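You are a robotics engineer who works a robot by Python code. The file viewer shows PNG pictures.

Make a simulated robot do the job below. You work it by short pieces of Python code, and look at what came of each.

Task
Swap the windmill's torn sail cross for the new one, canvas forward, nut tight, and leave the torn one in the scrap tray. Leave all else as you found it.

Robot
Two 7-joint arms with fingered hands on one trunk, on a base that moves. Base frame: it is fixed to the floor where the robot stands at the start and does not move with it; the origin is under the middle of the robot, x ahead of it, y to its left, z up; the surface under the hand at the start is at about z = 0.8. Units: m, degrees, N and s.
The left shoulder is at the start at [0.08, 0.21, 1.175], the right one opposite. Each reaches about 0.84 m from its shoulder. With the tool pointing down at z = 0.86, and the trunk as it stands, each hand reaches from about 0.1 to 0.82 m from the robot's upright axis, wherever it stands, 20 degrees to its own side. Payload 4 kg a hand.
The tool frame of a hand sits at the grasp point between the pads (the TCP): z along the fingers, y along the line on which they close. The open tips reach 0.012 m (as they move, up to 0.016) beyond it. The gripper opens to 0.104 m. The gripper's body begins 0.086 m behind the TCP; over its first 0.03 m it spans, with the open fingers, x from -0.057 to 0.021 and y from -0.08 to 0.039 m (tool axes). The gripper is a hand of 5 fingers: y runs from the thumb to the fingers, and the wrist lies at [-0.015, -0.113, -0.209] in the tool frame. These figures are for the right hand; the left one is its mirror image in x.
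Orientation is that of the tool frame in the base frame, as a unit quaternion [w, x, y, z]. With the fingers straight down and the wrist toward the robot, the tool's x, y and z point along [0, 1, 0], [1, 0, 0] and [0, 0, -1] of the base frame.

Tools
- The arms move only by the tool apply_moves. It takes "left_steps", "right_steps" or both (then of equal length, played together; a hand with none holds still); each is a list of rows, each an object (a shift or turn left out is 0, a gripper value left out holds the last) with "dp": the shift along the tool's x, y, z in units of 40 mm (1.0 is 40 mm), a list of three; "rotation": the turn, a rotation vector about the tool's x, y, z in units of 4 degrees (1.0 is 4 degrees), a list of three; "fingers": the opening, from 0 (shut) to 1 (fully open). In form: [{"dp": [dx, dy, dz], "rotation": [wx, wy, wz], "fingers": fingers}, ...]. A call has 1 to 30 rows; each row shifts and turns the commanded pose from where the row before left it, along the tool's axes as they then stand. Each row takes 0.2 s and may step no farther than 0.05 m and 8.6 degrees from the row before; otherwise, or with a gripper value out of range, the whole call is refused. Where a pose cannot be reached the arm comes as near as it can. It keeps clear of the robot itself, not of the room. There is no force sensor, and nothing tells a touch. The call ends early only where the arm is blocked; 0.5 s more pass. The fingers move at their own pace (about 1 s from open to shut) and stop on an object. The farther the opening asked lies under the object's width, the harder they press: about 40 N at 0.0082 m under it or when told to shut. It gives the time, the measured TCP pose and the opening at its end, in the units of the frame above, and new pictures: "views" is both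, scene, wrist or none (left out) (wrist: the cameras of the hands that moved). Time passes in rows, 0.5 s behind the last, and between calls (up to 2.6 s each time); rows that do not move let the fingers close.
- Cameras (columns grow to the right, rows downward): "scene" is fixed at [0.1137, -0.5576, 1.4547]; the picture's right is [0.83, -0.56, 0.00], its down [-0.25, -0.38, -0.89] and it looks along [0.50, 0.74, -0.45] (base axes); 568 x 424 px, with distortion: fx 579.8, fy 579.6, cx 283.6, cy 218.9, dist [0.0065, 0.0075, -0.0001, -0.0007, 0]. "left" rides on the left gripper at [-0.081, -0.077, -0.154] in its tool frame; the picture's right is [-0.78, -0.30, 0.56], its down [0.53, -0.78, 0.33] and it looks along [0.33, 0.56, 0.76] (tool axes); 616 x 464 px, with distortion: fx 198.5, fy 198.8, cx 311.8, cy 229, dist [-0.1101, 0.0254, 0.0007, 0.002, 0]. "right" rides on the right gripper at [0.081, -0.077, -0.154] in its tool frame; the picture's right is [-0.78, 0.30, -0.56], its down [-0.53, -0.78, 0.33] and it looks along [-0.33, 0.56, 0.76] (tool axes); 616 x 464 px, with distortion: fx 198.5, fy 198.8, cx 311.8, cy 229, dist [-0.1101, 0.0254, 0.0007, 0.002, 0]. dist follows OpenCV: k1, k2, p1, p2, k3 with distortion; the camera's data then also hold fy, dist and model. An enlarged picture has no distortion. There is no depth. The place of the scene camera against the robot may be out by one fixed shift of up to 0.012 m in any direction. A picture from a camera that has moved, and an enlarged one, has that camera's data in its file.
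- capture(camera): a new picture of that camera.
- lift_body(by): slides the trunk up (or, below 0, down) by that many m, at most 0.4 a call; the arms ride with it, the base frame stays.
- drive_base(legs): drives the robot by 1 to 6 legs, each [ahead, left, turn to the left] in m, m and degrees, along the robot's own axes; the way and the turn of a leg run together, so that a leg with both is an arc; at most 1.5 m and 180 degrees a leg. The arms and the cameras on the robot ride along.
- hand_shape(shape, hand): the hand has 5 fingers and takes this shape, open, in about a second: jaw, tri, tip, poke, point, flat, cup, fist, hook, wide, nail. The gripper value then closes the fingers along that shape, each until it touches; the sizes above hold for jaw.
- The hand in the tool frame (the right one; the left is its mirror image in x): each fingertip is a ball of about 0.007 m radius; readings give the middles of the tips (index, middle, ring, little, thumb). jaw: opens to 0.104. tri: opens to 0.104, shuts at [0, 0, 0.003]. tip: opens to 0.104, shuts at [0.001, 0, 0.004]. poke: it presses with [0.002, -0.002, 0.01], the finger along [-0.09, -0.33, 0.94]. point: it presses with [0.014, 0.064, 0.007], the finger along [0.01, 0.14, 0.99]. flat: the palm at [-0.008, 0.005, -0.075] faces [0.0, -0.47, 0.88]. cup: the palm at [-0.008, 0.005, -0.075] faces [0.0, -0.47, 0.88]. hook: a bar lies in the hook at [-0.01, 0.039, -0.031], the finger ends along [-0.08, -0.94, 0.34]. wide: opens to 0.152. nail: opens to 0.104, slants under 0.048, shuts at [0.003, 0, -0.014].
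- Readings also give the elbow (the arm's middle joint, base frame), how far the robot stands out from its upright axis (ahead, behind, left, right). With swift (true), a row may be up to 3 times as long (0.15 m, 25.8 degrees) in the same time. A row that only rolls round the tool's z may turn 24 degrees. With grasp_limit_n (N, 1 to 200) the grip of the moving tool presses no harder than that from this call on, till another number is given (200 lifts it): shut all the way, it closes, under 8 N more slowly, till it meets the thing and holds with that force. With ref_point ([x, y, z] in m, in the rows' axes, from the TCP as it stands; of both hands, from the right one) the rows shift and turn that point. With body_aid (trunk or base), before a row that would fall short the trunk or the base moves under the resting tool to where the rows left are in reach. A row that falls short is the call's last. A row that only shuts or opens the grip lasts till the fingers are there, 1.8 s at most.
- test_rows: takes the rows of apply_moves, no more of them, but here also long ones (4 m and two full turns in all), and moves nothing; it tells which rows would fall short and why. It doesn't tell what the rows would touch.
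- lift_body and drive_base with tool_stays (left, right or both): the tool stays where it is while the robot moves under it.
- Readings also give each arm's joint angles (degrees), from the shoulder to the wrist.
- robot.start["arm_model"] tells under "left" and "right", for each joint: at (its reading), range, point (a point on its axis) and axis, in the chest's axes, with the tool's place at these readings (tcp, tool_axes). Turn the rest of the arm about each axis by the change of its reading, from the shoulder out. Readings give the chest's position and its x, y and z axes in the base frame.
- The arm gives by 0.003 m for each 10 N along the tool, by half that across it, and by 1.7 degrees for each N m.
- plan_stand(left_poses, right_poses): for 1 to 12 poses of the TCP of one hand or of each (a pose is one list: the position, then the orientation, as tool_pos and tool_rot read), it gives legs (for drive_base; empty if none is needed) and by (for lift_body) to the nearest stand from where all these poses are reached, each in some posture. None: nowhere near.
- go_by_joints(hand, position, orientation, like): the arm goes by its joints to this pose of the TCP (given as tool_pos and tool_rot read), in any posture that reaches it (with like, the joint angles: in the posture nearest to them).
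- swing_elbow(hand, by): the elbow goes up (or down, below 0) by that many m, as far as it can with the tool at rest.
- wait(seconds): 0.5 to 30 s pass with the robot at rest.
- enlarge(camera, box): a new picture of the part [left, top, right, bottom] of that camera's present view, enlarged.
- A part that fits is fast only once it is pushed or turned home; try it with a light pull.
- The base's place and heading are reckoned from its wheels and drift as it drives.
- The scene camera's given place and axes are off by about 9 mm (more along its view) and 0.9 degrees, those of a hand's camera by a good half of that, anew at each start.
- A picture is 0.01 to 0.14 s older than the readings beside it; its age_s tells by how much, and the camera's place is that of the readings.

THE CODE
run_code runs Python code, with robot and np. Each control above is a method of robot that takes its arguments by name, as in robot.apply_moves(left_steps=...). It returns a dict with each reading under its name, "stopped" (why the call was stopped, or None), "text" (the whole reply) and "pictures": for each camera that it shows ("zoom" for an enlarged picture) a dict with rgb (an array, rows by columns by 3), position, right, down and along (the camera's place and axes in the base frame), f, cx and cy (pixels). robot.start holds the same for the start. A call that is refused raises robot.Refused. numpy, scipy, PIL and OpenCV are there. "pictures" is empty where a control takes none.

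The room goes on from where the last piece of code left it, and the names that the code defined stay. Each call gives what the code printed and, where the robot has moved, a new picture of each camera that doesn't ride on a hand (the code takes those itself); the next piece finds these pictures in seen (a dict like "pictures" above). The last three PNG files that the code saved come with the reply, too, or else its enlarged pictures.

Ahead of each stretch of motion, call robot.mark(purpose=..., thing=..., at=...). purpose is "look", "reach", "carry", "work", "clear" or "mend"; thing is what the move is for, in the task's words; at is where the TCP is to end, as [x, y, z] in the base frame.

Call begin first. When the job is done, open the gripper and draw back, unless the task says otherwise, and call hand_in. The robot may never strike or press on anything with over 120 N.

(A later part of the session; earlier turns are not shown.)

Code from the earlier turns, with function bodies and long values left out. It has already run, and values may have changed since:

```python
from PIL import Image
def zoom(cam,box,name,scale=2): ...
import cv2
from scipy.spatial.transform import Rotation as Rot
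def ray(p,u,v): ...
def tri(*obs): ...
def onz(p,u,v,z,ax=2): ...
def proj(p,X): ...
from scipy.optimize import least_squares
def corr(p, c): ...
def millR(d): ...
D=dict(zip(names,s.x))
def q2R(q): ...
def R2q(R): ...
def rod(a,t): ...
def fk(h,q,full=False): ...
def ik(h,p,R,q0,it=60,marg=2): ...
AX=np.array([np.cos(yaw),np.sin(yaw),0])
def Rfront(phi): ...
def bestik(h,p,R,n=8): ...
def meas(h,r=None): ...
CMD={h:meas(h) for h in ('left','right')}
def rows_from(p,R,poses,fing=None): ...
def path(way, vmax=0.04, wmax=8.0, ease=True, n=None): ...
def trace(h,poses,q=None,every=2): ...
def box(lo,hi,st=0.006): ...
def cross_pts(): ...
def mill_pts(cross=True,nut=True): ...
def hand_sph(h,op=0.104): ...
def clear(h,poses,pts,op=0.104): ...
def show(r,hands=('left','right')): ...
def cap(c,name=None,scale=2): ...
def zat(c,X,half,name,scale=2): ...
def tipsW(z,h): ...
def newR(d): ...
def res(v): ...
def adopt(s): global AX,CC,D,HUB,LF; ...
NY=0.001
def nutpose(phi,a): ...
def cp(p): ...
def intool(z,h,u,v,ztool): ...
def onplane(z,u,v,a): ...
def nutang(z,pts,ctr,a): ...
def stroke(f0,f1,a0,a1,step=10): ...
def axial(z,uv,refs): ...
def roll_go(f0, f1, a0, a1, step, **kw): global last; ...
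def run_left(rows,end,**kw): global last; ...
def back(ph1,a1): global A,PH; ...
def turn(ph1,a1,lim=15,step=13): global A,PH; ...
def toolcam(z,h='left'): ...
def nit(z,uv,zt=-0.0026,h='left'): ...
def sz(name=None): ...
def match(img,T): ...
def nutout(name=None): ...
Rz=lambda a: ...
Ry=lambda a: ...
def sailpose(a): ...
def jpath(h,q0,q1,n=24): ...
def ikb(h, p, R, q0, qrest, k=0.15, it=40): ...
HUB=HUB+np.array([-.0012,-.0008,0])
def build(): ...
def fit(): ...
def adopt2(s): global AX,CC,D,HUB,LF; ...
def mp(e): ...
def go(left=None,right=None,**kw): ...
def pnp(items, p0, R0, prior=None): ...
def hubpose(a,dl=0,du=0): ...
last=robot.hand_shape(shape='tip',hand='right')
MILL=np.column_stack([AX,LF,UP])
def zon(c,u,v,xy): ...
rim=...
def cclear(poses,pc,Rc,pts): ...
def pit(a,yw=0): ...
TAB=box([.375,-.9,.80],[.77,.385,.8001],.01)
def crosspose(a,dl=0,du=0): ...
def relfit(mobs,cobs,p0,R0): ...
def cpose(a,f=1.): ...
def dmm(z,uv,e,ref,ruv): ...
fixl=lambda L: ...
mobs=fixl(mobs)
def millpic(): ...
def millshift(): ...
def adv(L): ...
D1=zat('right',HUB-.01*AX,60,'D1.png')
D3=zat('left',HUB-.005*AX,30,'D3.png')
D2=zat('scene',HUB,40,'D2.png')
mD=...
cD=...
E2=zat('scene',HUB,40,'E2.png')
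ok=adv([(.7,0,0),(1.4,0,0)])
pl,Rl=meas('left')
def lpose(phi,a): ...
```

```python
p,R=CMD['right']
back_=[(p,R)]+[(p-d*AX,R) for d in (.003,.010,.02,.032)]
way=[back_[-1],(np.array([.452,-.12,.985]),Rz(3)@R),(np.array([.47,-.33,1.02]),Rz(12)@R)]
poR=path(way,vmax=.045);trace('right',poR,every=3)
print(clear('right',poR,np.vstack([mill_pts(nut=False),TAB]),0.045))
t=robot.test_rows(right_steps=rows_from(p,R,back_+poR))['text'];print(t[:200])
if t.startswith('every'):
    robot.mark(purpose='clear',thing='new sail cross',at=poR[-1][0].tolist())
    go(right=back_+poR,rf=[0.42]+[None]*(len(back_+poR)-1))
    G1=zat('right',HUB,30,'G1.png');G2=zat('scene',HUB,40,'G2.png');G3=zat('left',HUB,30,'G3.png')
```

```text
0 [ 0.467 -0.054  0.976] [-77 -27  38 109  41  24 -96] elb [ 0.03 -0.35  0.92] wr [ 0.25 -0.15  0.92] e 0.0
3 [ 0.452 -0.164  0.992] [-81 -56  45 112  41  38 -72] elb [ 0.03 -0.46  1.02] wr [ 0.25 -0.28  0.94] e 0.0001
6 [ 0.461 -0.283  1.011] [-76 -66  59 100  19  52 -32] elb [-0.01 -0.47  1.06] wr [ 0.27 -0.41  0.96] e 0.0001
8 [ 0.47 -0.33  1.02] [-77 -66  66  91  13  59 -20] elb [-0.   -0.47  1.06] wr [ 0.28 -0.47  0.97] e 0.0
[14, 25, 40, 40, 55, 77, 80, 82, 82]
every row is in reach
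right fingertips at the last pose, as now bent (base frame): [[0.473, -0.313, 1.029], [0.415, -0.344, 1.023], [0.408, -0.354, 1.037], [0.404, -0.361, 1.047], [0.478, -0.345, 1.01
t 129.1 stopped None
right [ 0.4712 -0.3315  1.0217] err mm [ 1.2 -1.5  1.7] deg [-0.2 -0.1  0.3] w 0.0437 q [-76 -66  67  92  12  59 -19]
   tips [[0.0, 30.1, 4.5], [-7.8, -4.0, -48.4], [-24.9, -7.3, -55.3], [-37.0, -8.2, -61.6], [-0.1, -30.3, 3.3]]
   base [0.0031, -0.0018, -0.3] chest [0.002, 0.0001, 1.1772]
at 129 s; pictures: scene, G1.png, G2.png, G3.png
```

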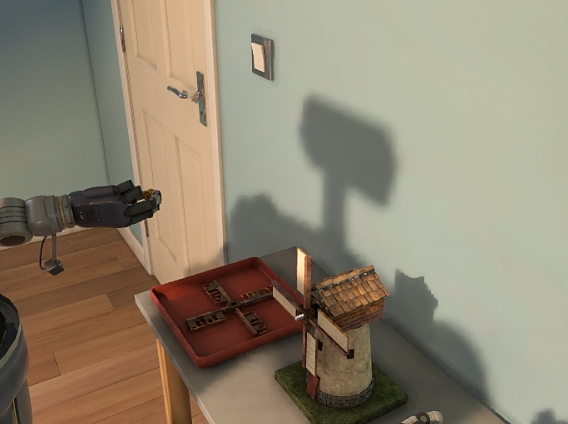

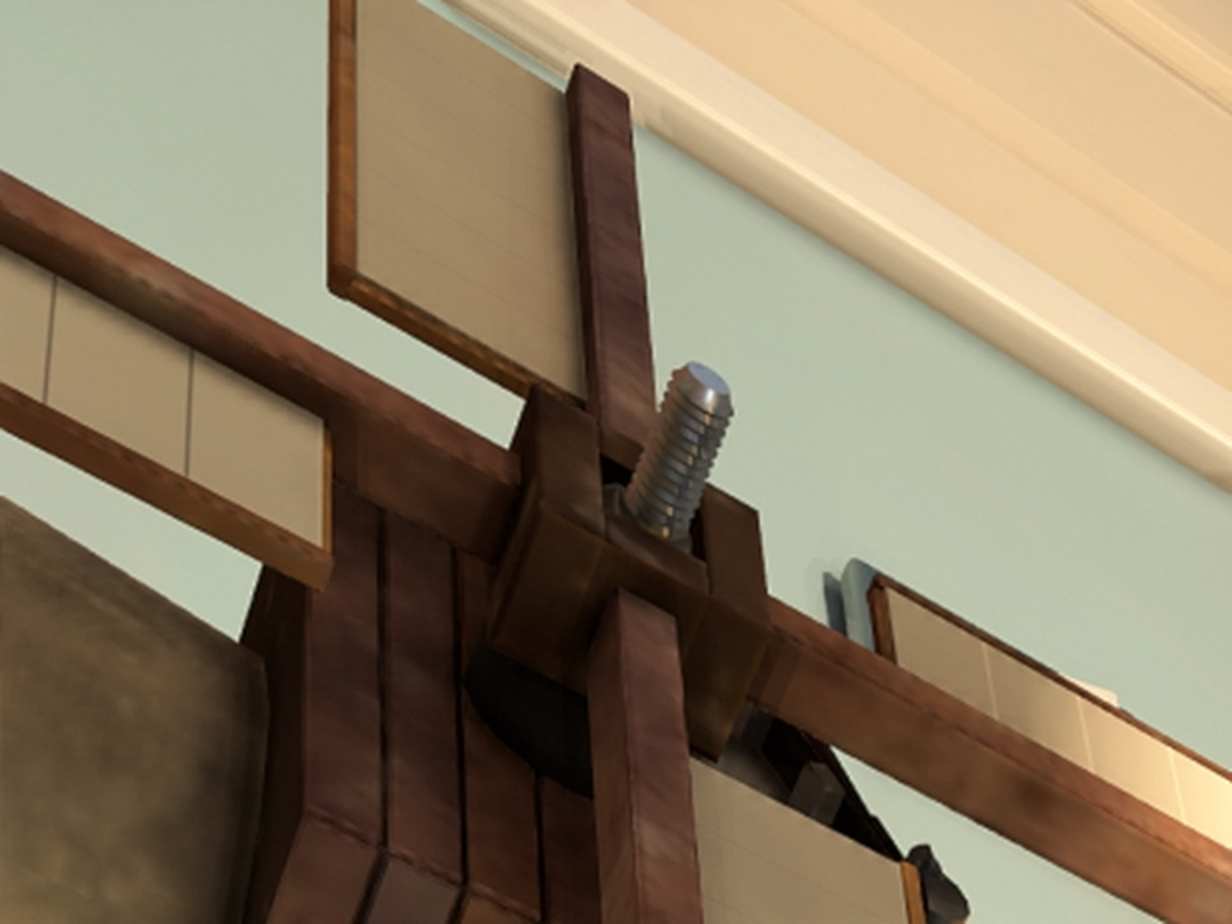

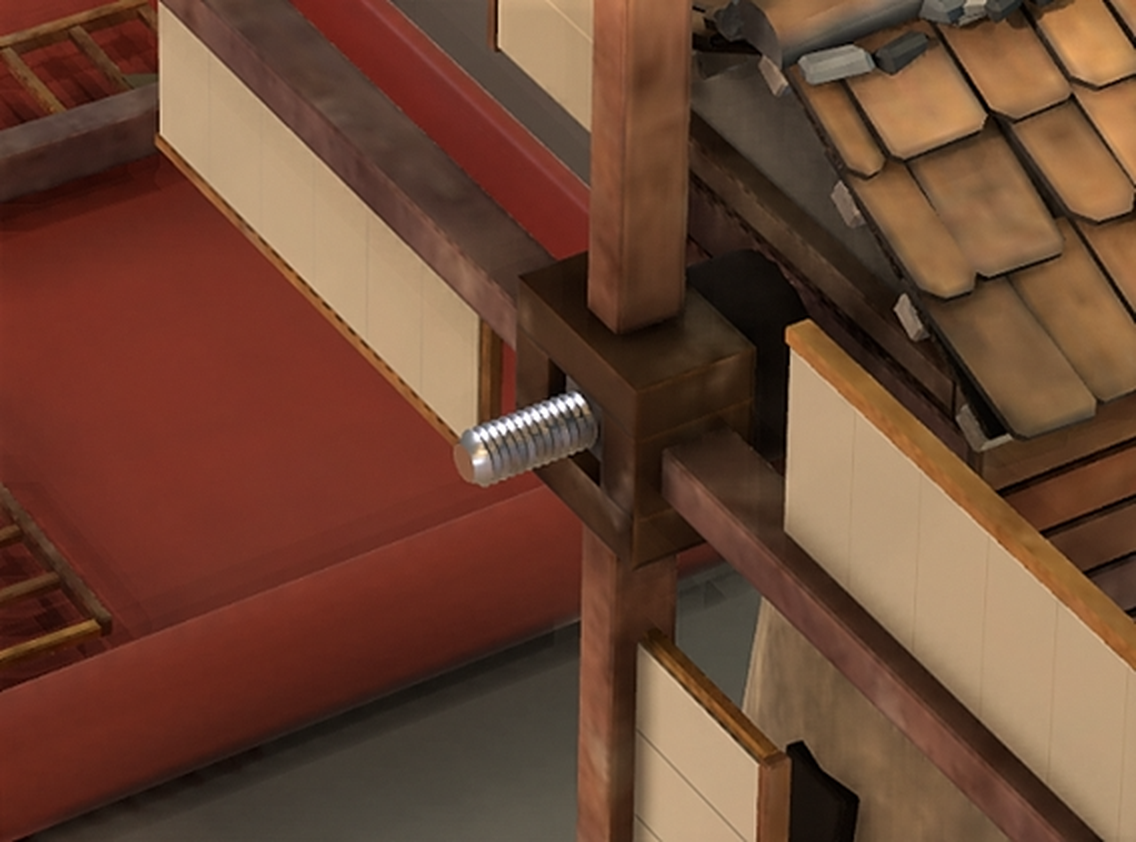

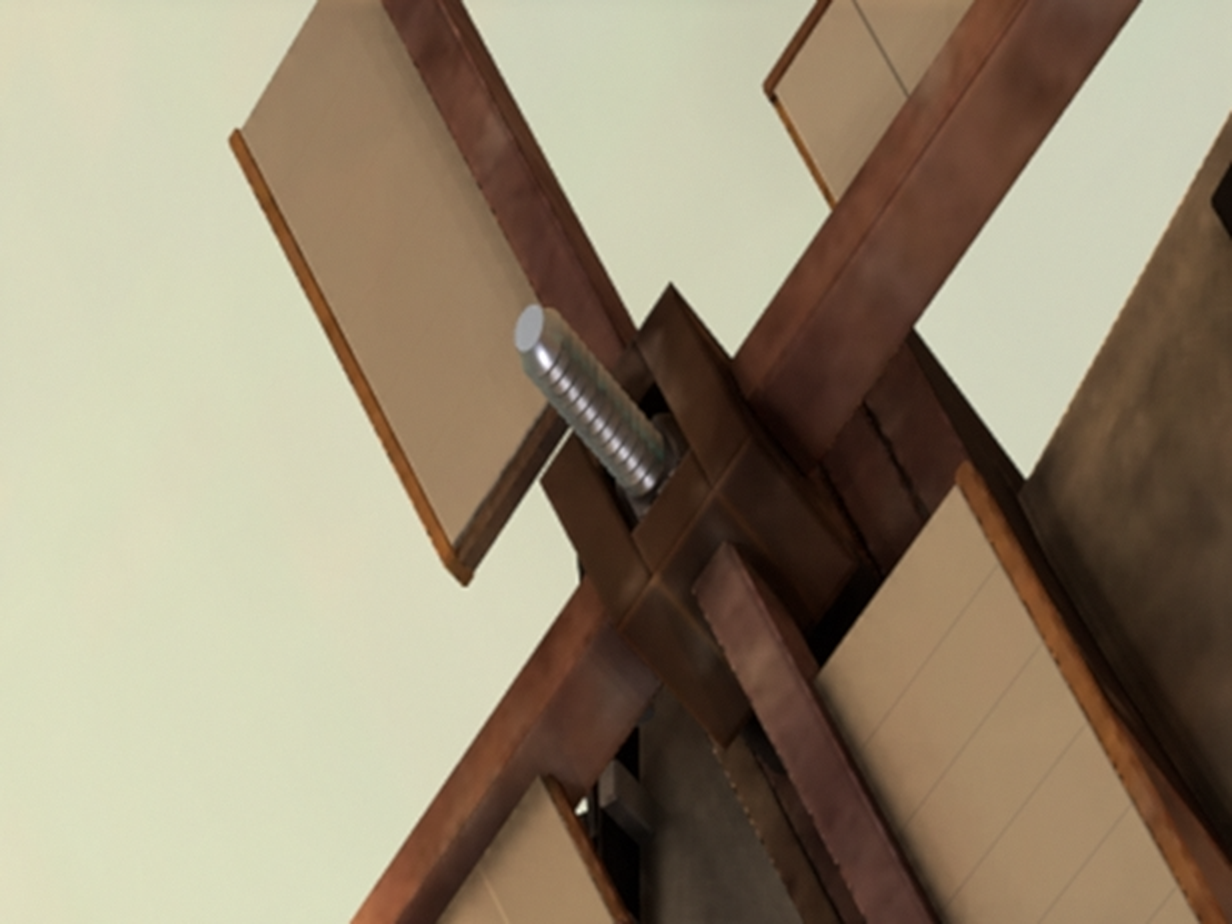

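```python
pl,Rl=meas('left');CMD['left']=(pl,Rl);print(last['left_joint angles'],last['chest position'])
OBS2=np.vstack([mill_pts(nut=False),TAB,rim])
def trial(way,ph0,label):
    poL=path(way,vmax=.045,wmax=8.4);n=int(np.ceil((215-ph0)/45))
    sub=poL[1::2]+[poL[-1],lpose(ph0,-.018)]
    rows=rows_from(pl,Rl,sub)+[{'rotation':[0,0,(215-ph0)/n/4]}]*n+[{'rotation':[0,0,-260/4/4]}]*4
    print(label,len(poL),'approach rows',len(sub),'clear',min(clear('left',poL,OBS2,.03)),robot.test_rows(left_steps=rows)['text'].split('\n')[0][:260]);return poL
W1=[(pl,Rl),(np.array([.465,.2,1.01]),Rz(14)@Rfront(85)),(np.array([.452,.02,1.0]),Rz(2)@Rfront(45)),(np.array([.452,-.028,.982]),Rfront(0)),lpose(-45,-.052)]
poa=trial(W1,-45,'retrace');trace('left',poa,every=3)
W2=[(pl,Rl),(np.array([.46,.2,1.0]),Rz(12)@Rfront(55)),(np.array([.445,.04,.985]),Rz(2)@Rfront(0)),lpose(-45,-.052)]
pob=trial(W2,-45,'early roll');trace('left',pob,every=3)
```

```text
[-60.1, -66.6, 63.0, 110.8, -163.2, -23.6, 133.0] [0.002, 0.0001, 1.1772]
retrace 22 approach rows 13 clear 30 left hand would fall short: row 17, 18, 19, 20, 21 (row 17: joint 5 at its end (1 is at the shoulder); short by 0.001 m and 28.0 degrees; another posture of the arm reaches the last pose; with body_aid the robot looks for a place from which the rows are in rea
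0 [0.458 0.372 1.002] [ -61  -65   63  113 -164  -21  132] elb [-0.07  0.44  1.06] wr [0.22 0.41 1.  ] e 0.0
3 [0.464 0.25  1.009] [ -65  -54   57  124 -164   -6  121] elb [-0.04  0.43  1.01] wr [0.23 0.31 1.01] e 0.0
6 [0.461 0.122 1.008] [ -61  -32   40  123 -164   -4  111] elb [-0.02  0.36  0.93] wr [0.24 0.21 0.99] e 0.0001
9 [0.452 0.023 1.001] [ -50  -19   16  111 -159  -22  110] elb [0.   0.29 0.9 ] wr [0.24 0.12 0.93] e 0.0
12 [ 0.452 -0.012  0.991] [ -49  -10    5   97 -147  -44  113] elb [0.03 0.26 0.89] wr [0.24 0.05 0.89] e 0.0
15 [ 0.452 -0.029  0.981] [ -52   -2   -1   86 -136  -64  123] elb [0.06 0.23 0.88] wr [ 0.24 -0.01  0.87] e 0.0
18 [ 0.451 -0.035  0.976] [ -55    7   -4   78 -123  -81  135] elb [0.09 0.2  0.88] wr [ 0.24 -0.06  0.87] e 0.0
21 [ 0.451 -0.037  0.974] [ -58   12   -5   75 -114  -90  145] elb [0.1  0.17 0.88] wr [ 0.24 -0.09  0.88] e 0.0002
early roll 18 approach rows 11 clear 32 left hand would fall short: row 15, 16, 17, 18, 19 (row 15: joint 5 at its end (1 is at the shoulder); short by 0.001 m and 28.0 degrees; another posture of the arm reaches the last pose; with body_aid the robot looks for a place from which the rows are in rea
0 [0.457 0.372 1.001] [ -60  -64   62  112 -163  -22  133] elb [-0.07  0.44  1.06] wr [0.22 0.41 1.  ] e 0.0
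3 [0.46  0.246 1.   ] [ -58  -47   49  117 -162  -22  129] elb [-0.05  0.4   0.98] wr [0.23 0.31 0.97] e 0.0
6 [0.457 0.146 0.998] [ -51  -31   29  112 -157  -31  125] elb [-0.03  0.33  0.93] wr [0.24 0.21 0.92] e 0.0
9 [0.448 0.075 0.99 ] [ -48  -19   11  103 -146  -49  124] elb [-0.    0.29  0.9 ] wr [0.24 0.11 0.89] e 0.0
12 [0.445 0.02  0.983] [ -50   -7   -1   90 -134  -68  129] elb [0.04 0.25 0.88] wr [0.24 0.02 0.87] e 0.0
15 [ 0.448 -0.023  0.977] [ -55    7   -7   79 -119  -85  139] elb [0.09 0.2  0.88] wr [ 0.24 -0.07  0.88] e 0.0
17 [ 0.451 -0.037  0.974] [ -57   12   -7   75 -114  -90  145] elb [0.11 0.18 0.88] wr [ 0.24 -0.09  0.88] e 0.0
at 129 s; pictures: scene
```

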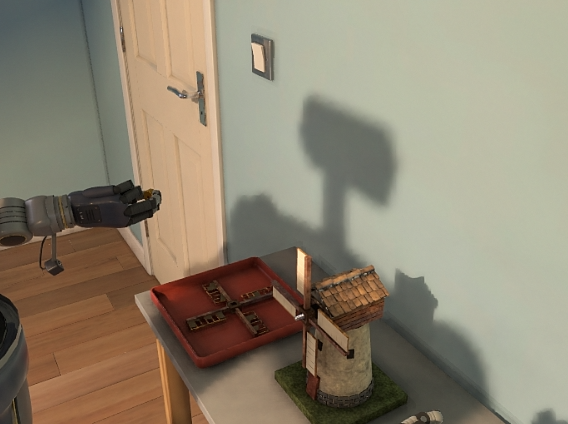

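```python
t=robot.test_rows(left_steps=rows_from(pl,Rl,pob))['text'];print(t[:20])
robot.mark(purpose='carry',thing='nut',at=lpose(-45,-.0175)[0].tolist())
go(left=pob);print(last['left_elbow'])
def teststroke():
    p,R=CMD['left']
    rows=rows_from(p,R,[lpose(-45,-.018)])+[{'rotation':[0,0,260/10/4]}]*10+[{'rotation':[0,0,-260/8/4]}]*8
    return robot.test_rows(left_steps=rows)['text'].split('\n')[0][:260]
print(teststroke())
```

```text
every row is in reac
t 133.2 stopped None
left [ 0.4431 -0.0362  0.9781] err mm [-7.5  0.5  3.8] deg [-0.2  0.5 -0.3] w 0.0191 q [ -73   11   11   78 -117  -88  145]
   tips [[-9.0, 15.4, 4.4], [8.6, 15.7, 3.7], [25.0, -4.2, -66.3], [36.9, -5.2, -70.4], [0.4, -16.9, 2.3]]
   base [0.0031, -0.0018, -0.3] chest [0.0021, -0.0014, 1.1793]
[0.088, 0.1733, 0.8804]
every row is in reach
at 133 s; pictures: scene
```

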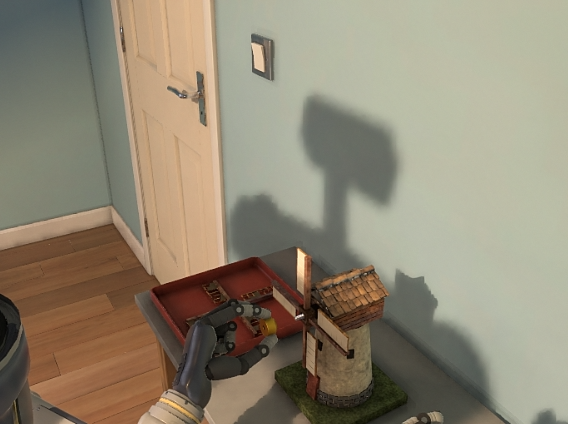

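```python
robot.mark(purpose='carry',thing='nut',at=lpose(-45,-.0175)[0].tolist())
last=robot.swing_elbow(hand='left',by=0.03);print(last['text'][:200]);show(last,['left']);print(last['left_elbow'])
CMD['left']=meas('left');print(teststroke())
H1=zat('left',HUB-.025*AX,55,'H1.png');H2=zat('scene',HUB-.025*AX,40,'H2.png');H3=zat('right',HUB-.025*AX,35,'H3.png')
```

```text
time: 135.5
left_tool_pos: [0.4442, -0.0364, 0.9774]
left_tool_rot: [0.658, 0.292, 0.647, 0.251]
left_gripper_width: 0.0195
left_shape: tri
left_fingertips: [[-0.009, 0.0154, 0.0044], [0.0092, 0.0158,
t 135.5 stopped None
left [ 0.4442 -0.0364  0.9774] err mm [-6.4  0.3  3.1] deg [ 0.2  0.4 -0.3] w 0.0195 q [ -10   26  -79   77  -89 -110  140]
   tips [[-9.0, 15.4, 4.4], [9.2, 15.8, 4.5], [25.0, -4.2, -66.3], [36.9, -5.2, -70.4], [-1.0, -17.0, 3.3]]
   base [0.0031, -0.0018, -0.3] chest [0.0033, -0.002, 1.1789]
[0.2074, 0.2056, 0.9042]
every row is in reach
at 136 s; pictures: scene, H1.png, H2.png, H3.png
```

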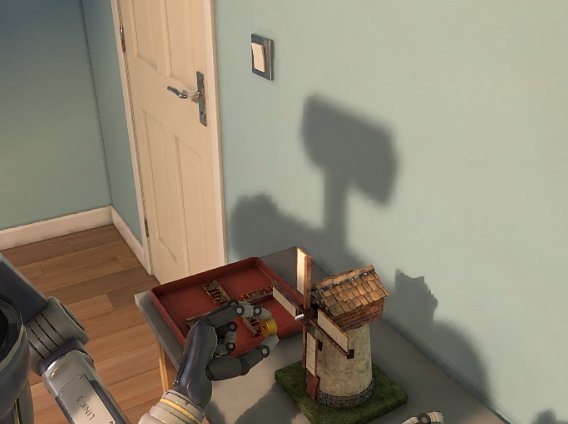

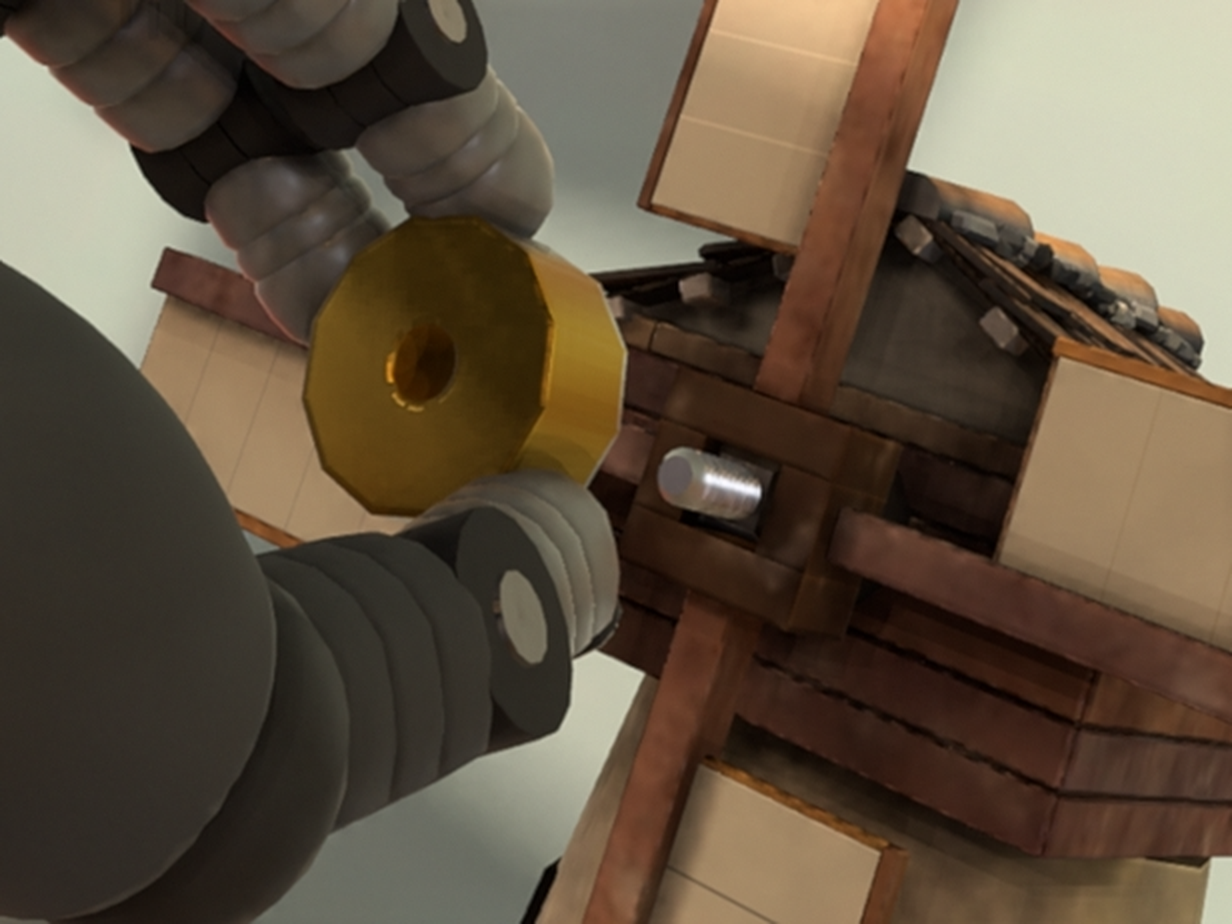

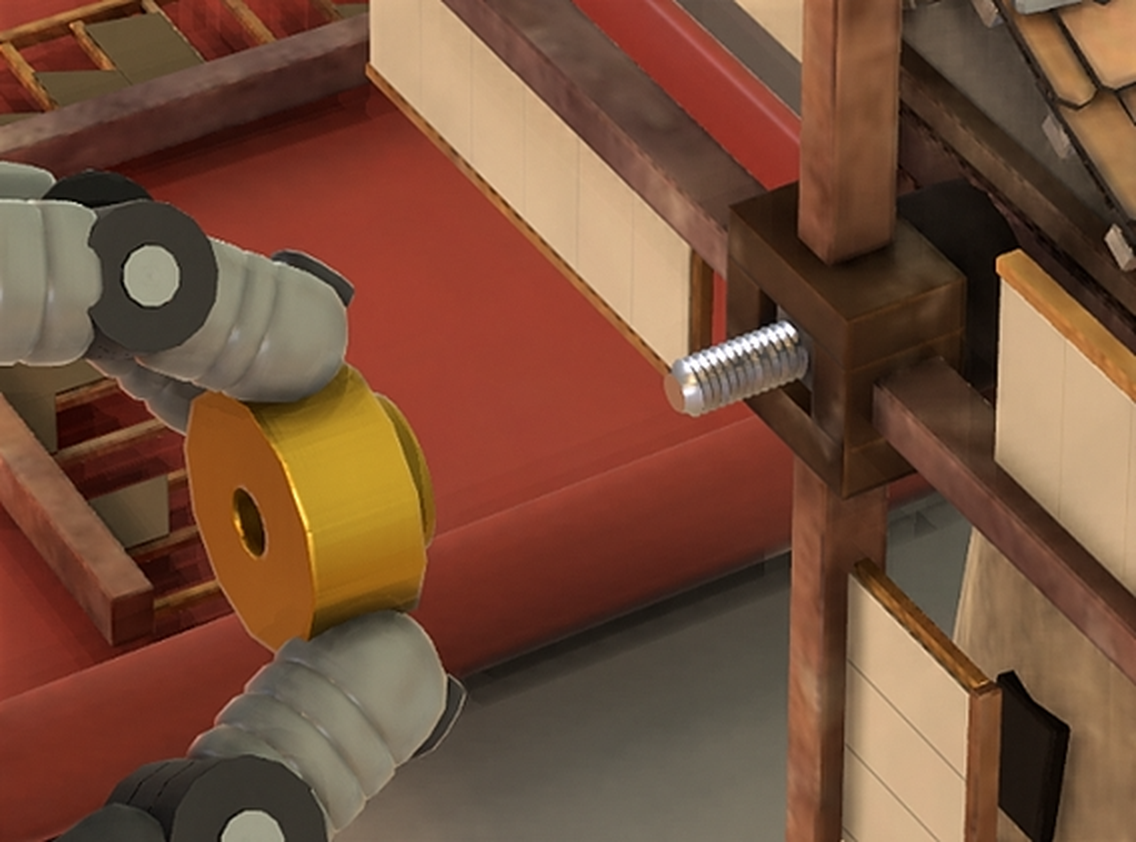

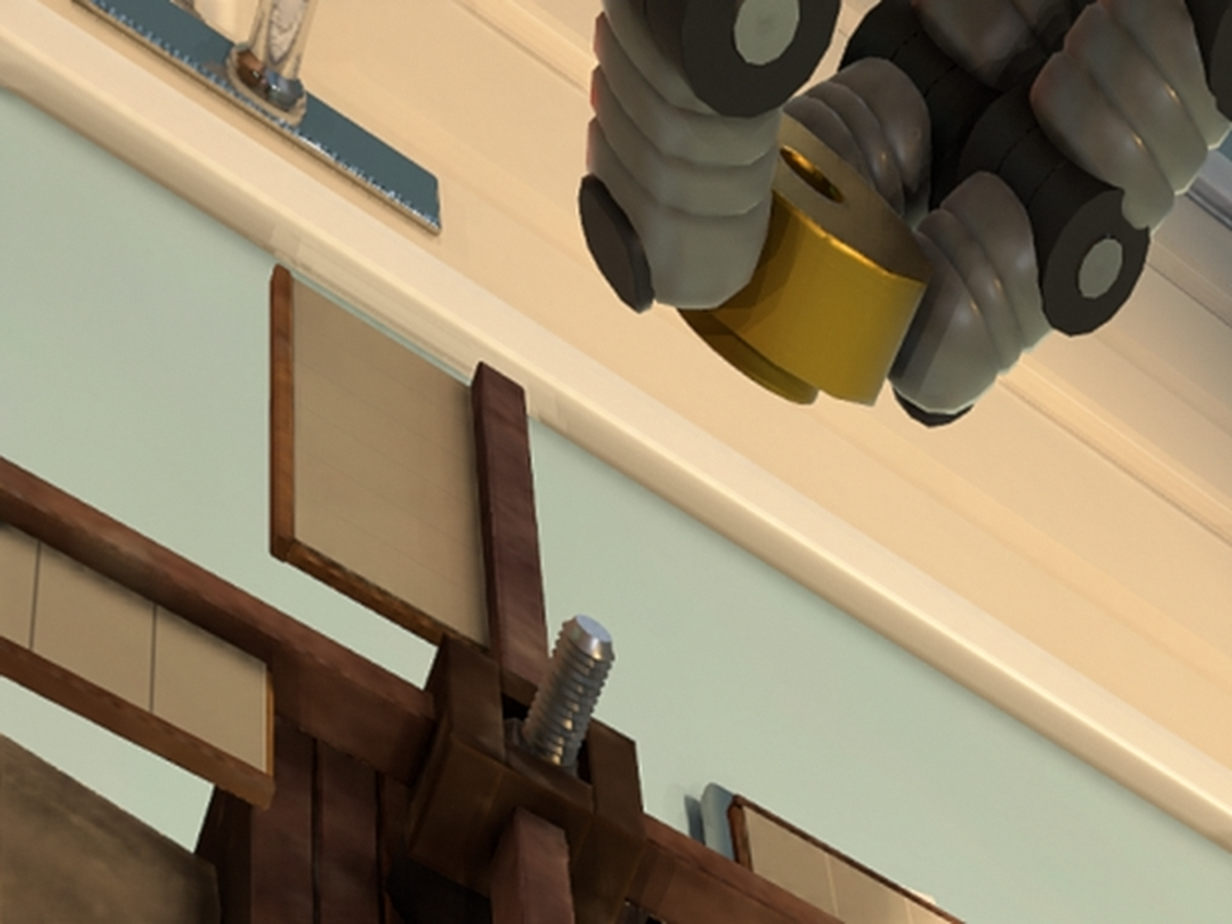

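```python
def anchor(z,uv,X=None):
    # camera shifted sideways so that the stud's tip projects where it is seen
    X=mp('-st,0,0') if X is None else X
    c=dict(cp(z));o,d=ray(c,*uv);c['position']=o+((X-o)-((X-o)@d)*d);return c
def nutfit(views,p0,th0=0.):
    def verts(v):
        Rn=MILL@Rot.from_rotvec([0,v[3],v[4]]).as_matrix();O=HUB+MILL@v[:3];k=np.arange(12)*np.pi/6+v[5]
        ring=np.column_stack([np.zeros(12),.01333*np.cos(k),.01333*np.sin(k)])
        return O,O+ring@Rn.T,O+(ring+[v[6],0,0])@Rn.T,Rn
    def f(v):
        O,F,B,_=verts(v);r=[]
        for c,ctr,fr,bk in views:
            sg=np.hypot(2,.00012*c['f']*2/np.linalg.norm(O-c['position']))
            if ctr: r+=list((proj(c,O)-ctr)/sg*1.5)
            for L,V in ((fr,F),(bk,B)):
                P=np.array([proj(c,x) for x in V])
                for uv in L: d=P-uv;r+=list(d[np.argmin((d**2).sum(1))]/sg)
        return np.r_[r,(v[6]-.012)/.0005]
    best=None
    for th in np.radians([0,7.5,15,22.5]):
        s=least_squares(f,np.r_[p0,0,0,th,.012],loss='soft_l1',x_scale=.01)
        if best is None or s.cost<best.cost:best=s
    s=best;v=s.x;sd=np.sqrt(np.diag(np.linalg.inv(s.jac.T@s.jac)));O,F,B,Rn=verts(v);ax=MILL.T@Rn[:,0]
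    print('face',(v[:3]*1000).round(1),'mouth',((v[:3]+ax*.0162)*1000).round(1),'tilt l,u deg',np.degrees(v[3:5]).round(1),'angle',np.degrees(v[5]).round(1),'kt',round(v[6]*1000,1),'sd',(sd[:3]*1000).round(2),np.degrees(sd[3:6]).round(1),'cost',round(s.cost,1))
    print(np.hypot(*s.fun[:-1].reshape(-1,2).T).round(1));return v,ax
D['st']=.0132
c1_,c2_,c3_=anchor(H1,(676,476)),anchor(H2,(674,391)),anchor(H3,(591,629))
X,e=tri((c1_,422,364),(c2_,249,522),(c3_,810,175));print(MILL.T@(X-HUB)*1000,e*1000)
vH=[(c1_,(422,364),[(478,217),(529,253),(553,322),(545,404),(385,514),(327,470),(304,398),(316,316),(357,252),(415,217)],[(599,287),(627,350),(621,425),(588,484)]),
(c2_,(249,522),[(207,392),(185,463),(196,530),(250,636),(313,540),(287,451)],[(379,397),(426,545),(417,604)]),(c3_,(810,175),[(925,280)],[(874,405)])]
nv,nax=nutfit(vH,MILL.T@(X-HUB))
p,R=meas('left');print('tool axis in mill',MILL.T@R[:,2],'tcp',MILL.T@(p-HUB)*1000)
```

```text
[-61.5431  -0.108    3.479 ] [0.1287 0.122  0.0493]
face [-61.7  -0.5   3.7] mouth [-45.5  -0.5   3.6] tilt l,u deg [ 0.2 -0. ] angle 28.3 kt 12.0 sd [0.12 0.14 0.07] [0.6 0.8 0.5] cost 68.5
[ 2.9  1.6  0.1  1.8  2.4  3.   0.5  1.5  3.5  3.2  2.1  2.3  0.7  1.4  5.9  0.2  2.7  5.4  6.2  1.2  5.6  4.8 10.9  4.3  1.1  2.   1.7  0.5]
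tool axis in mill [ 1.     -0.0046 -0.0079] tcp [-58.4277  -0.7459   2.4395]
at 136 s; pictures: none, as the robot has not moved
```

```python
def nutfit(views,p0,draw=None):
    def verts(v):
        Rn=MILL@Rot.from_rotvec([0,v[3],v[4]]).as_matrix();O=HUB+MILL@v[:3];k=np.arange(12)*np.pi/6+v[5]
        ring=np.column_stack([np.zeros(12),v[7]*np.cos(k),v[7]*np.sin(k)])
        return O,O+ring@Rn.T,O+(ring+[v[6],0,0])@Rn.T,Rn
    def f(v):
        O,F,B,_=verts(v);r=[]
        for c,ctr,fr,bk in views:
            sg=np.hypot(2,.00012*c['f']*2/np.linalg.norm(O-c['position']))
            if ctr: r+=list((proj(c,O)-ctr)/sg*1.5)
            for L,V in ((fr,F),(bk,B)):
                P=np.array([proj(c,x) for x in V])
                for uv in L: d=P-uv;r+=list(d[np.argmin((d**2).sum(1))]/sg)
        return np.r_[r,(v[6]-.012)/.0005]
    best=None
    for th in np.radians([0,7.5,15,22.5]):
        s=least_squares(f,np.r_[p0,0,0,th,.012,.0135],loss='soft_l1',x_scale=.01)
        if best is None or s.cost<best.cost:best=s
    s=best;v=s.x;sd=np.sqrt(np.diag(np.linalg.inv(s.jac.T@s.jac)));O,F,B,Rn=verts(v);ax=MILL.T@Rn[:,0]
    print('face',(v[:3]*1000).round(1),'mouth',((v[:3]+ax*.0162)*1000).round(1),'tilt l,u deg',np.degrees(v[3:5]).round(1),'angle',np.degrees(v[5]).round(1),'kt,r',(v[6:8]*1000).round(2),'sd',(sd[:3]*1000).round(2),np.degrees(sd[3:6]).round(1),'cost',round(s.cost,1))
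    print(np.hypot(*s.fun[:-1].reshape(-1,2).T).round(1))
    if draw:
        for i,(c,*_) in enumerate(views):
            im=cv2.resize(c['rgb'],None,fx=2,fy=2,interpolation=cv2.INTER_CUBIC)
            for V,col in ((F,(0,0,255)),(B,(0,255,0))):
                cv2.polylines(im,[np.round([proj(c,x) for x in V]).astype(np.int32)],True,col,1)
            u,w=proj(c,O).astype(int);Image.fromarray(im[max(0,w-250):w+300,max(0,u-250):u+300]).resize((1100,1100)).save(f'{draw}{i}.png')
    return v,ax
nv,nax=nutfit(vH,MILL.T@(X-HUB),draw='ov')
```

```text
face [-61.8  -0.7   3.8] mouth [-45.6  -0.5   3.7] tilt l,u deg [0.3 0.5] angle -2.0 kt,r [12.06 13.13] sd [0.13 0.15 0.08] [0.6 0.8 0.5] cost 65.8
[ 3.5  1.6  0.5  1.7  2.2  2.2  0.8  1.5  3.6  3.4  2.3  1.9  0.7  0.8  5.1  0.6  2.1  4.4  5.5  1.3  5.8  5.2 11.   3.4  2.1  2.8  1.3  0.6]
at 136 s; pictures: ov0.png, ov1.png, ov2.png
```

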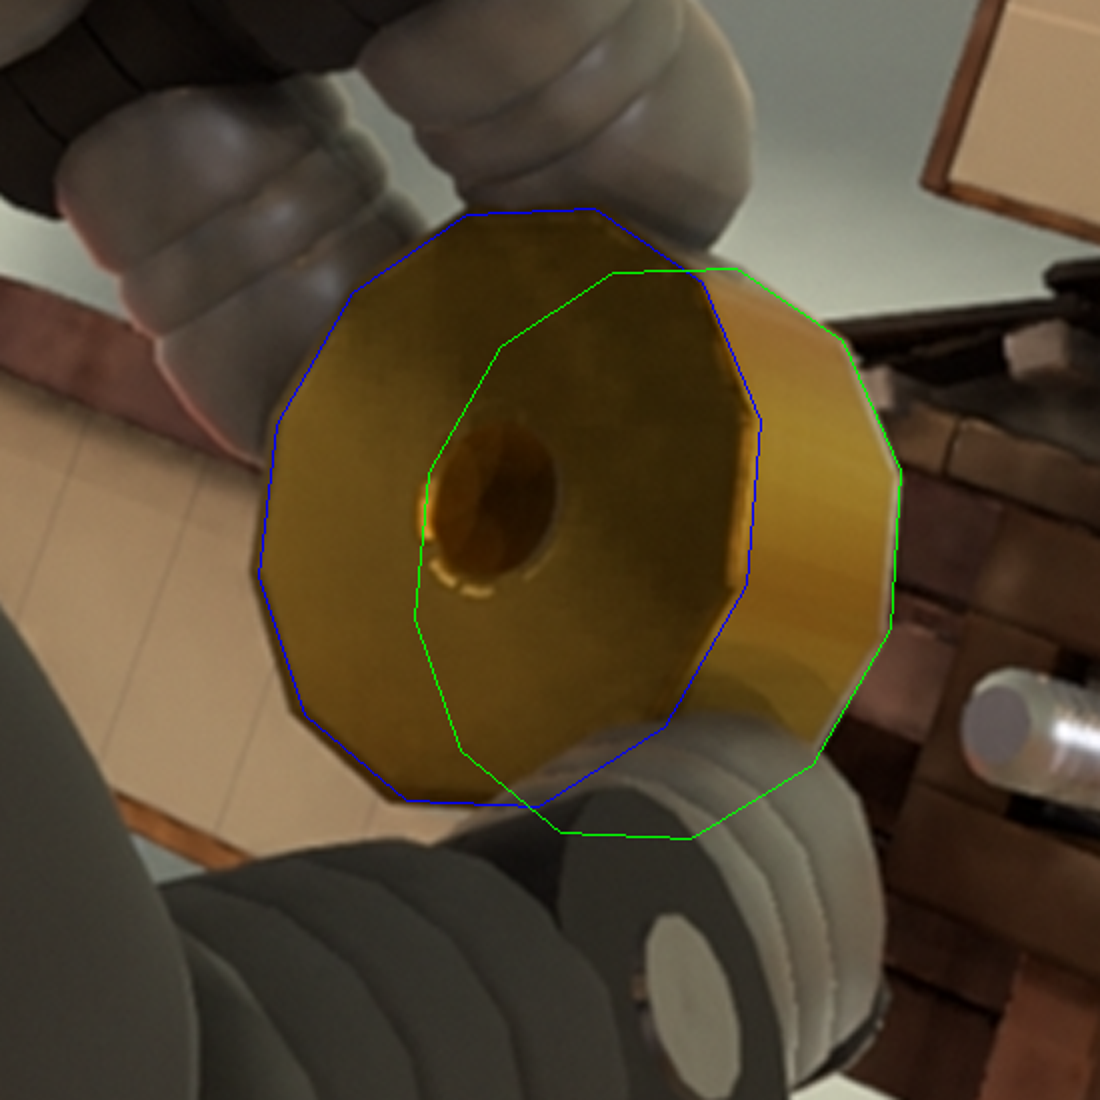

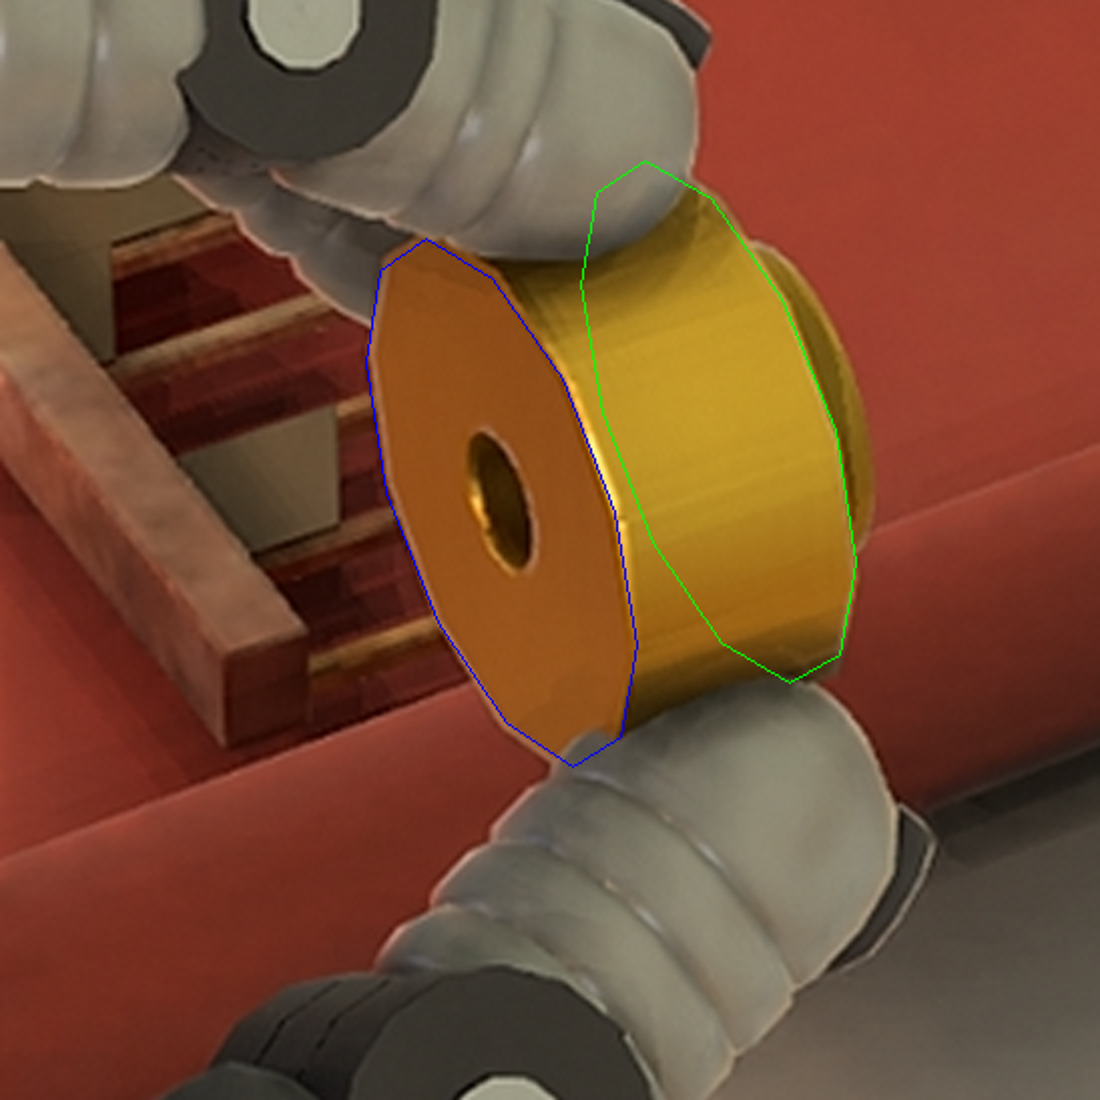

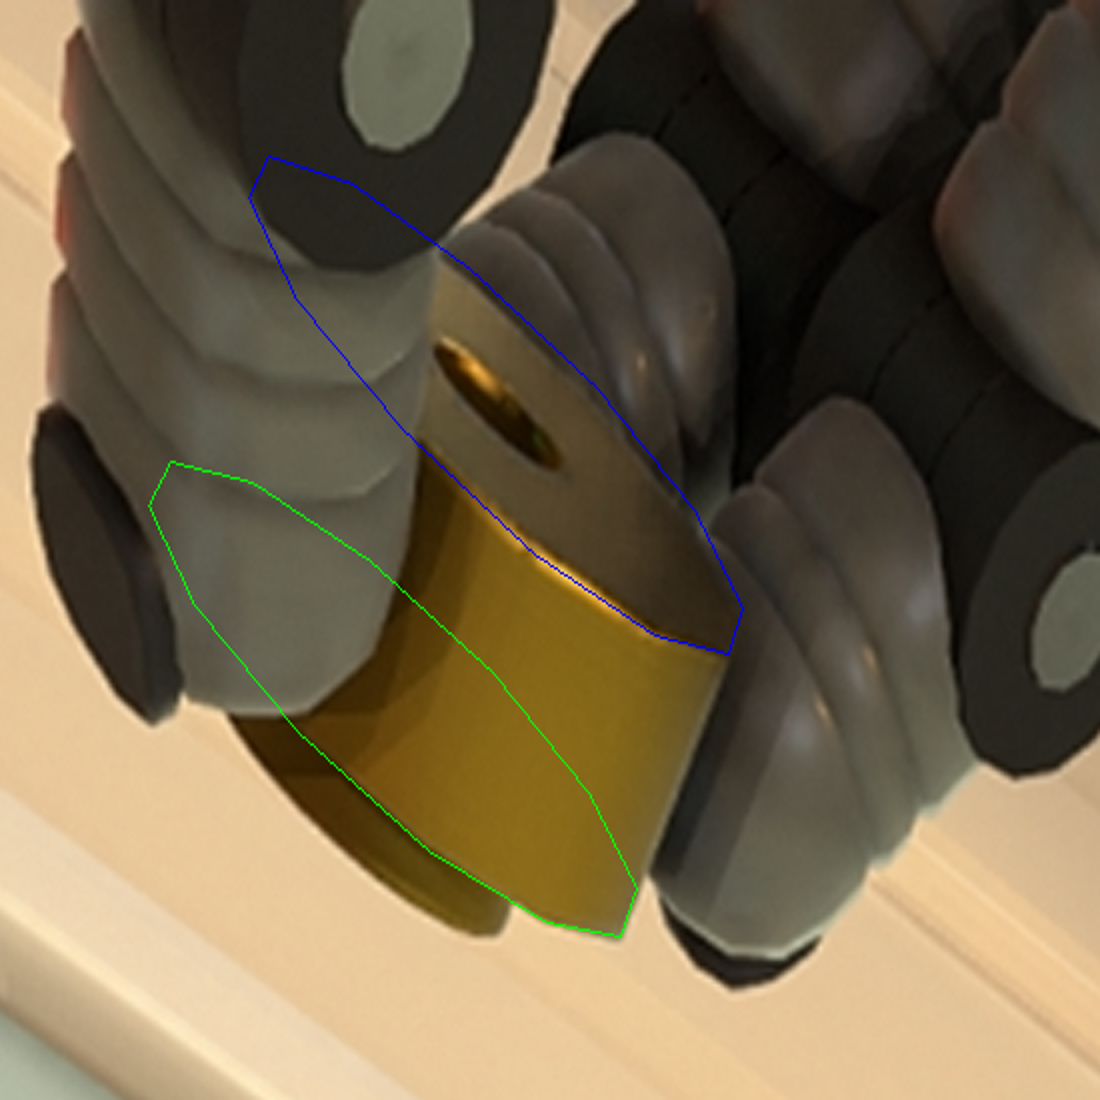

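```python
def advL(L,**kw): 
    p,R=CMD['left'];go(left=[(p+MILL@np.array(d)*.001,R) for d in L],quiet=True,**kw)
    pm,Rm_=meas('left');ms=millshift();print('tcp',(MILL.T@(pm-HUB)*1000).round(1),'err',((pm-CMD['left'][0])*1000).round(1),'mill',ms);return np.abs(ms[0]).max()<0.45
advL([(3,.2,-1.8),(9,.3,-3.5),(16,.3,-3.5),(23,.3,-3.5),(27.5,.3,-3.5)])
I1=zat('left',HUB-.025*AX,55,'I1.png');I2=zat('scene',HUB-.02*AX,30,'I2.png');I3=zat('right',HUB-.02*AX,28,'I3.png')
```

```text
tcp [-30.4   1.4  -0.2] err [0.6 1.8 0.9] mill (array([0., 0.]), 0.98)
at 138 s; pictures: scene, I1.png, I2.png, I3.png
```

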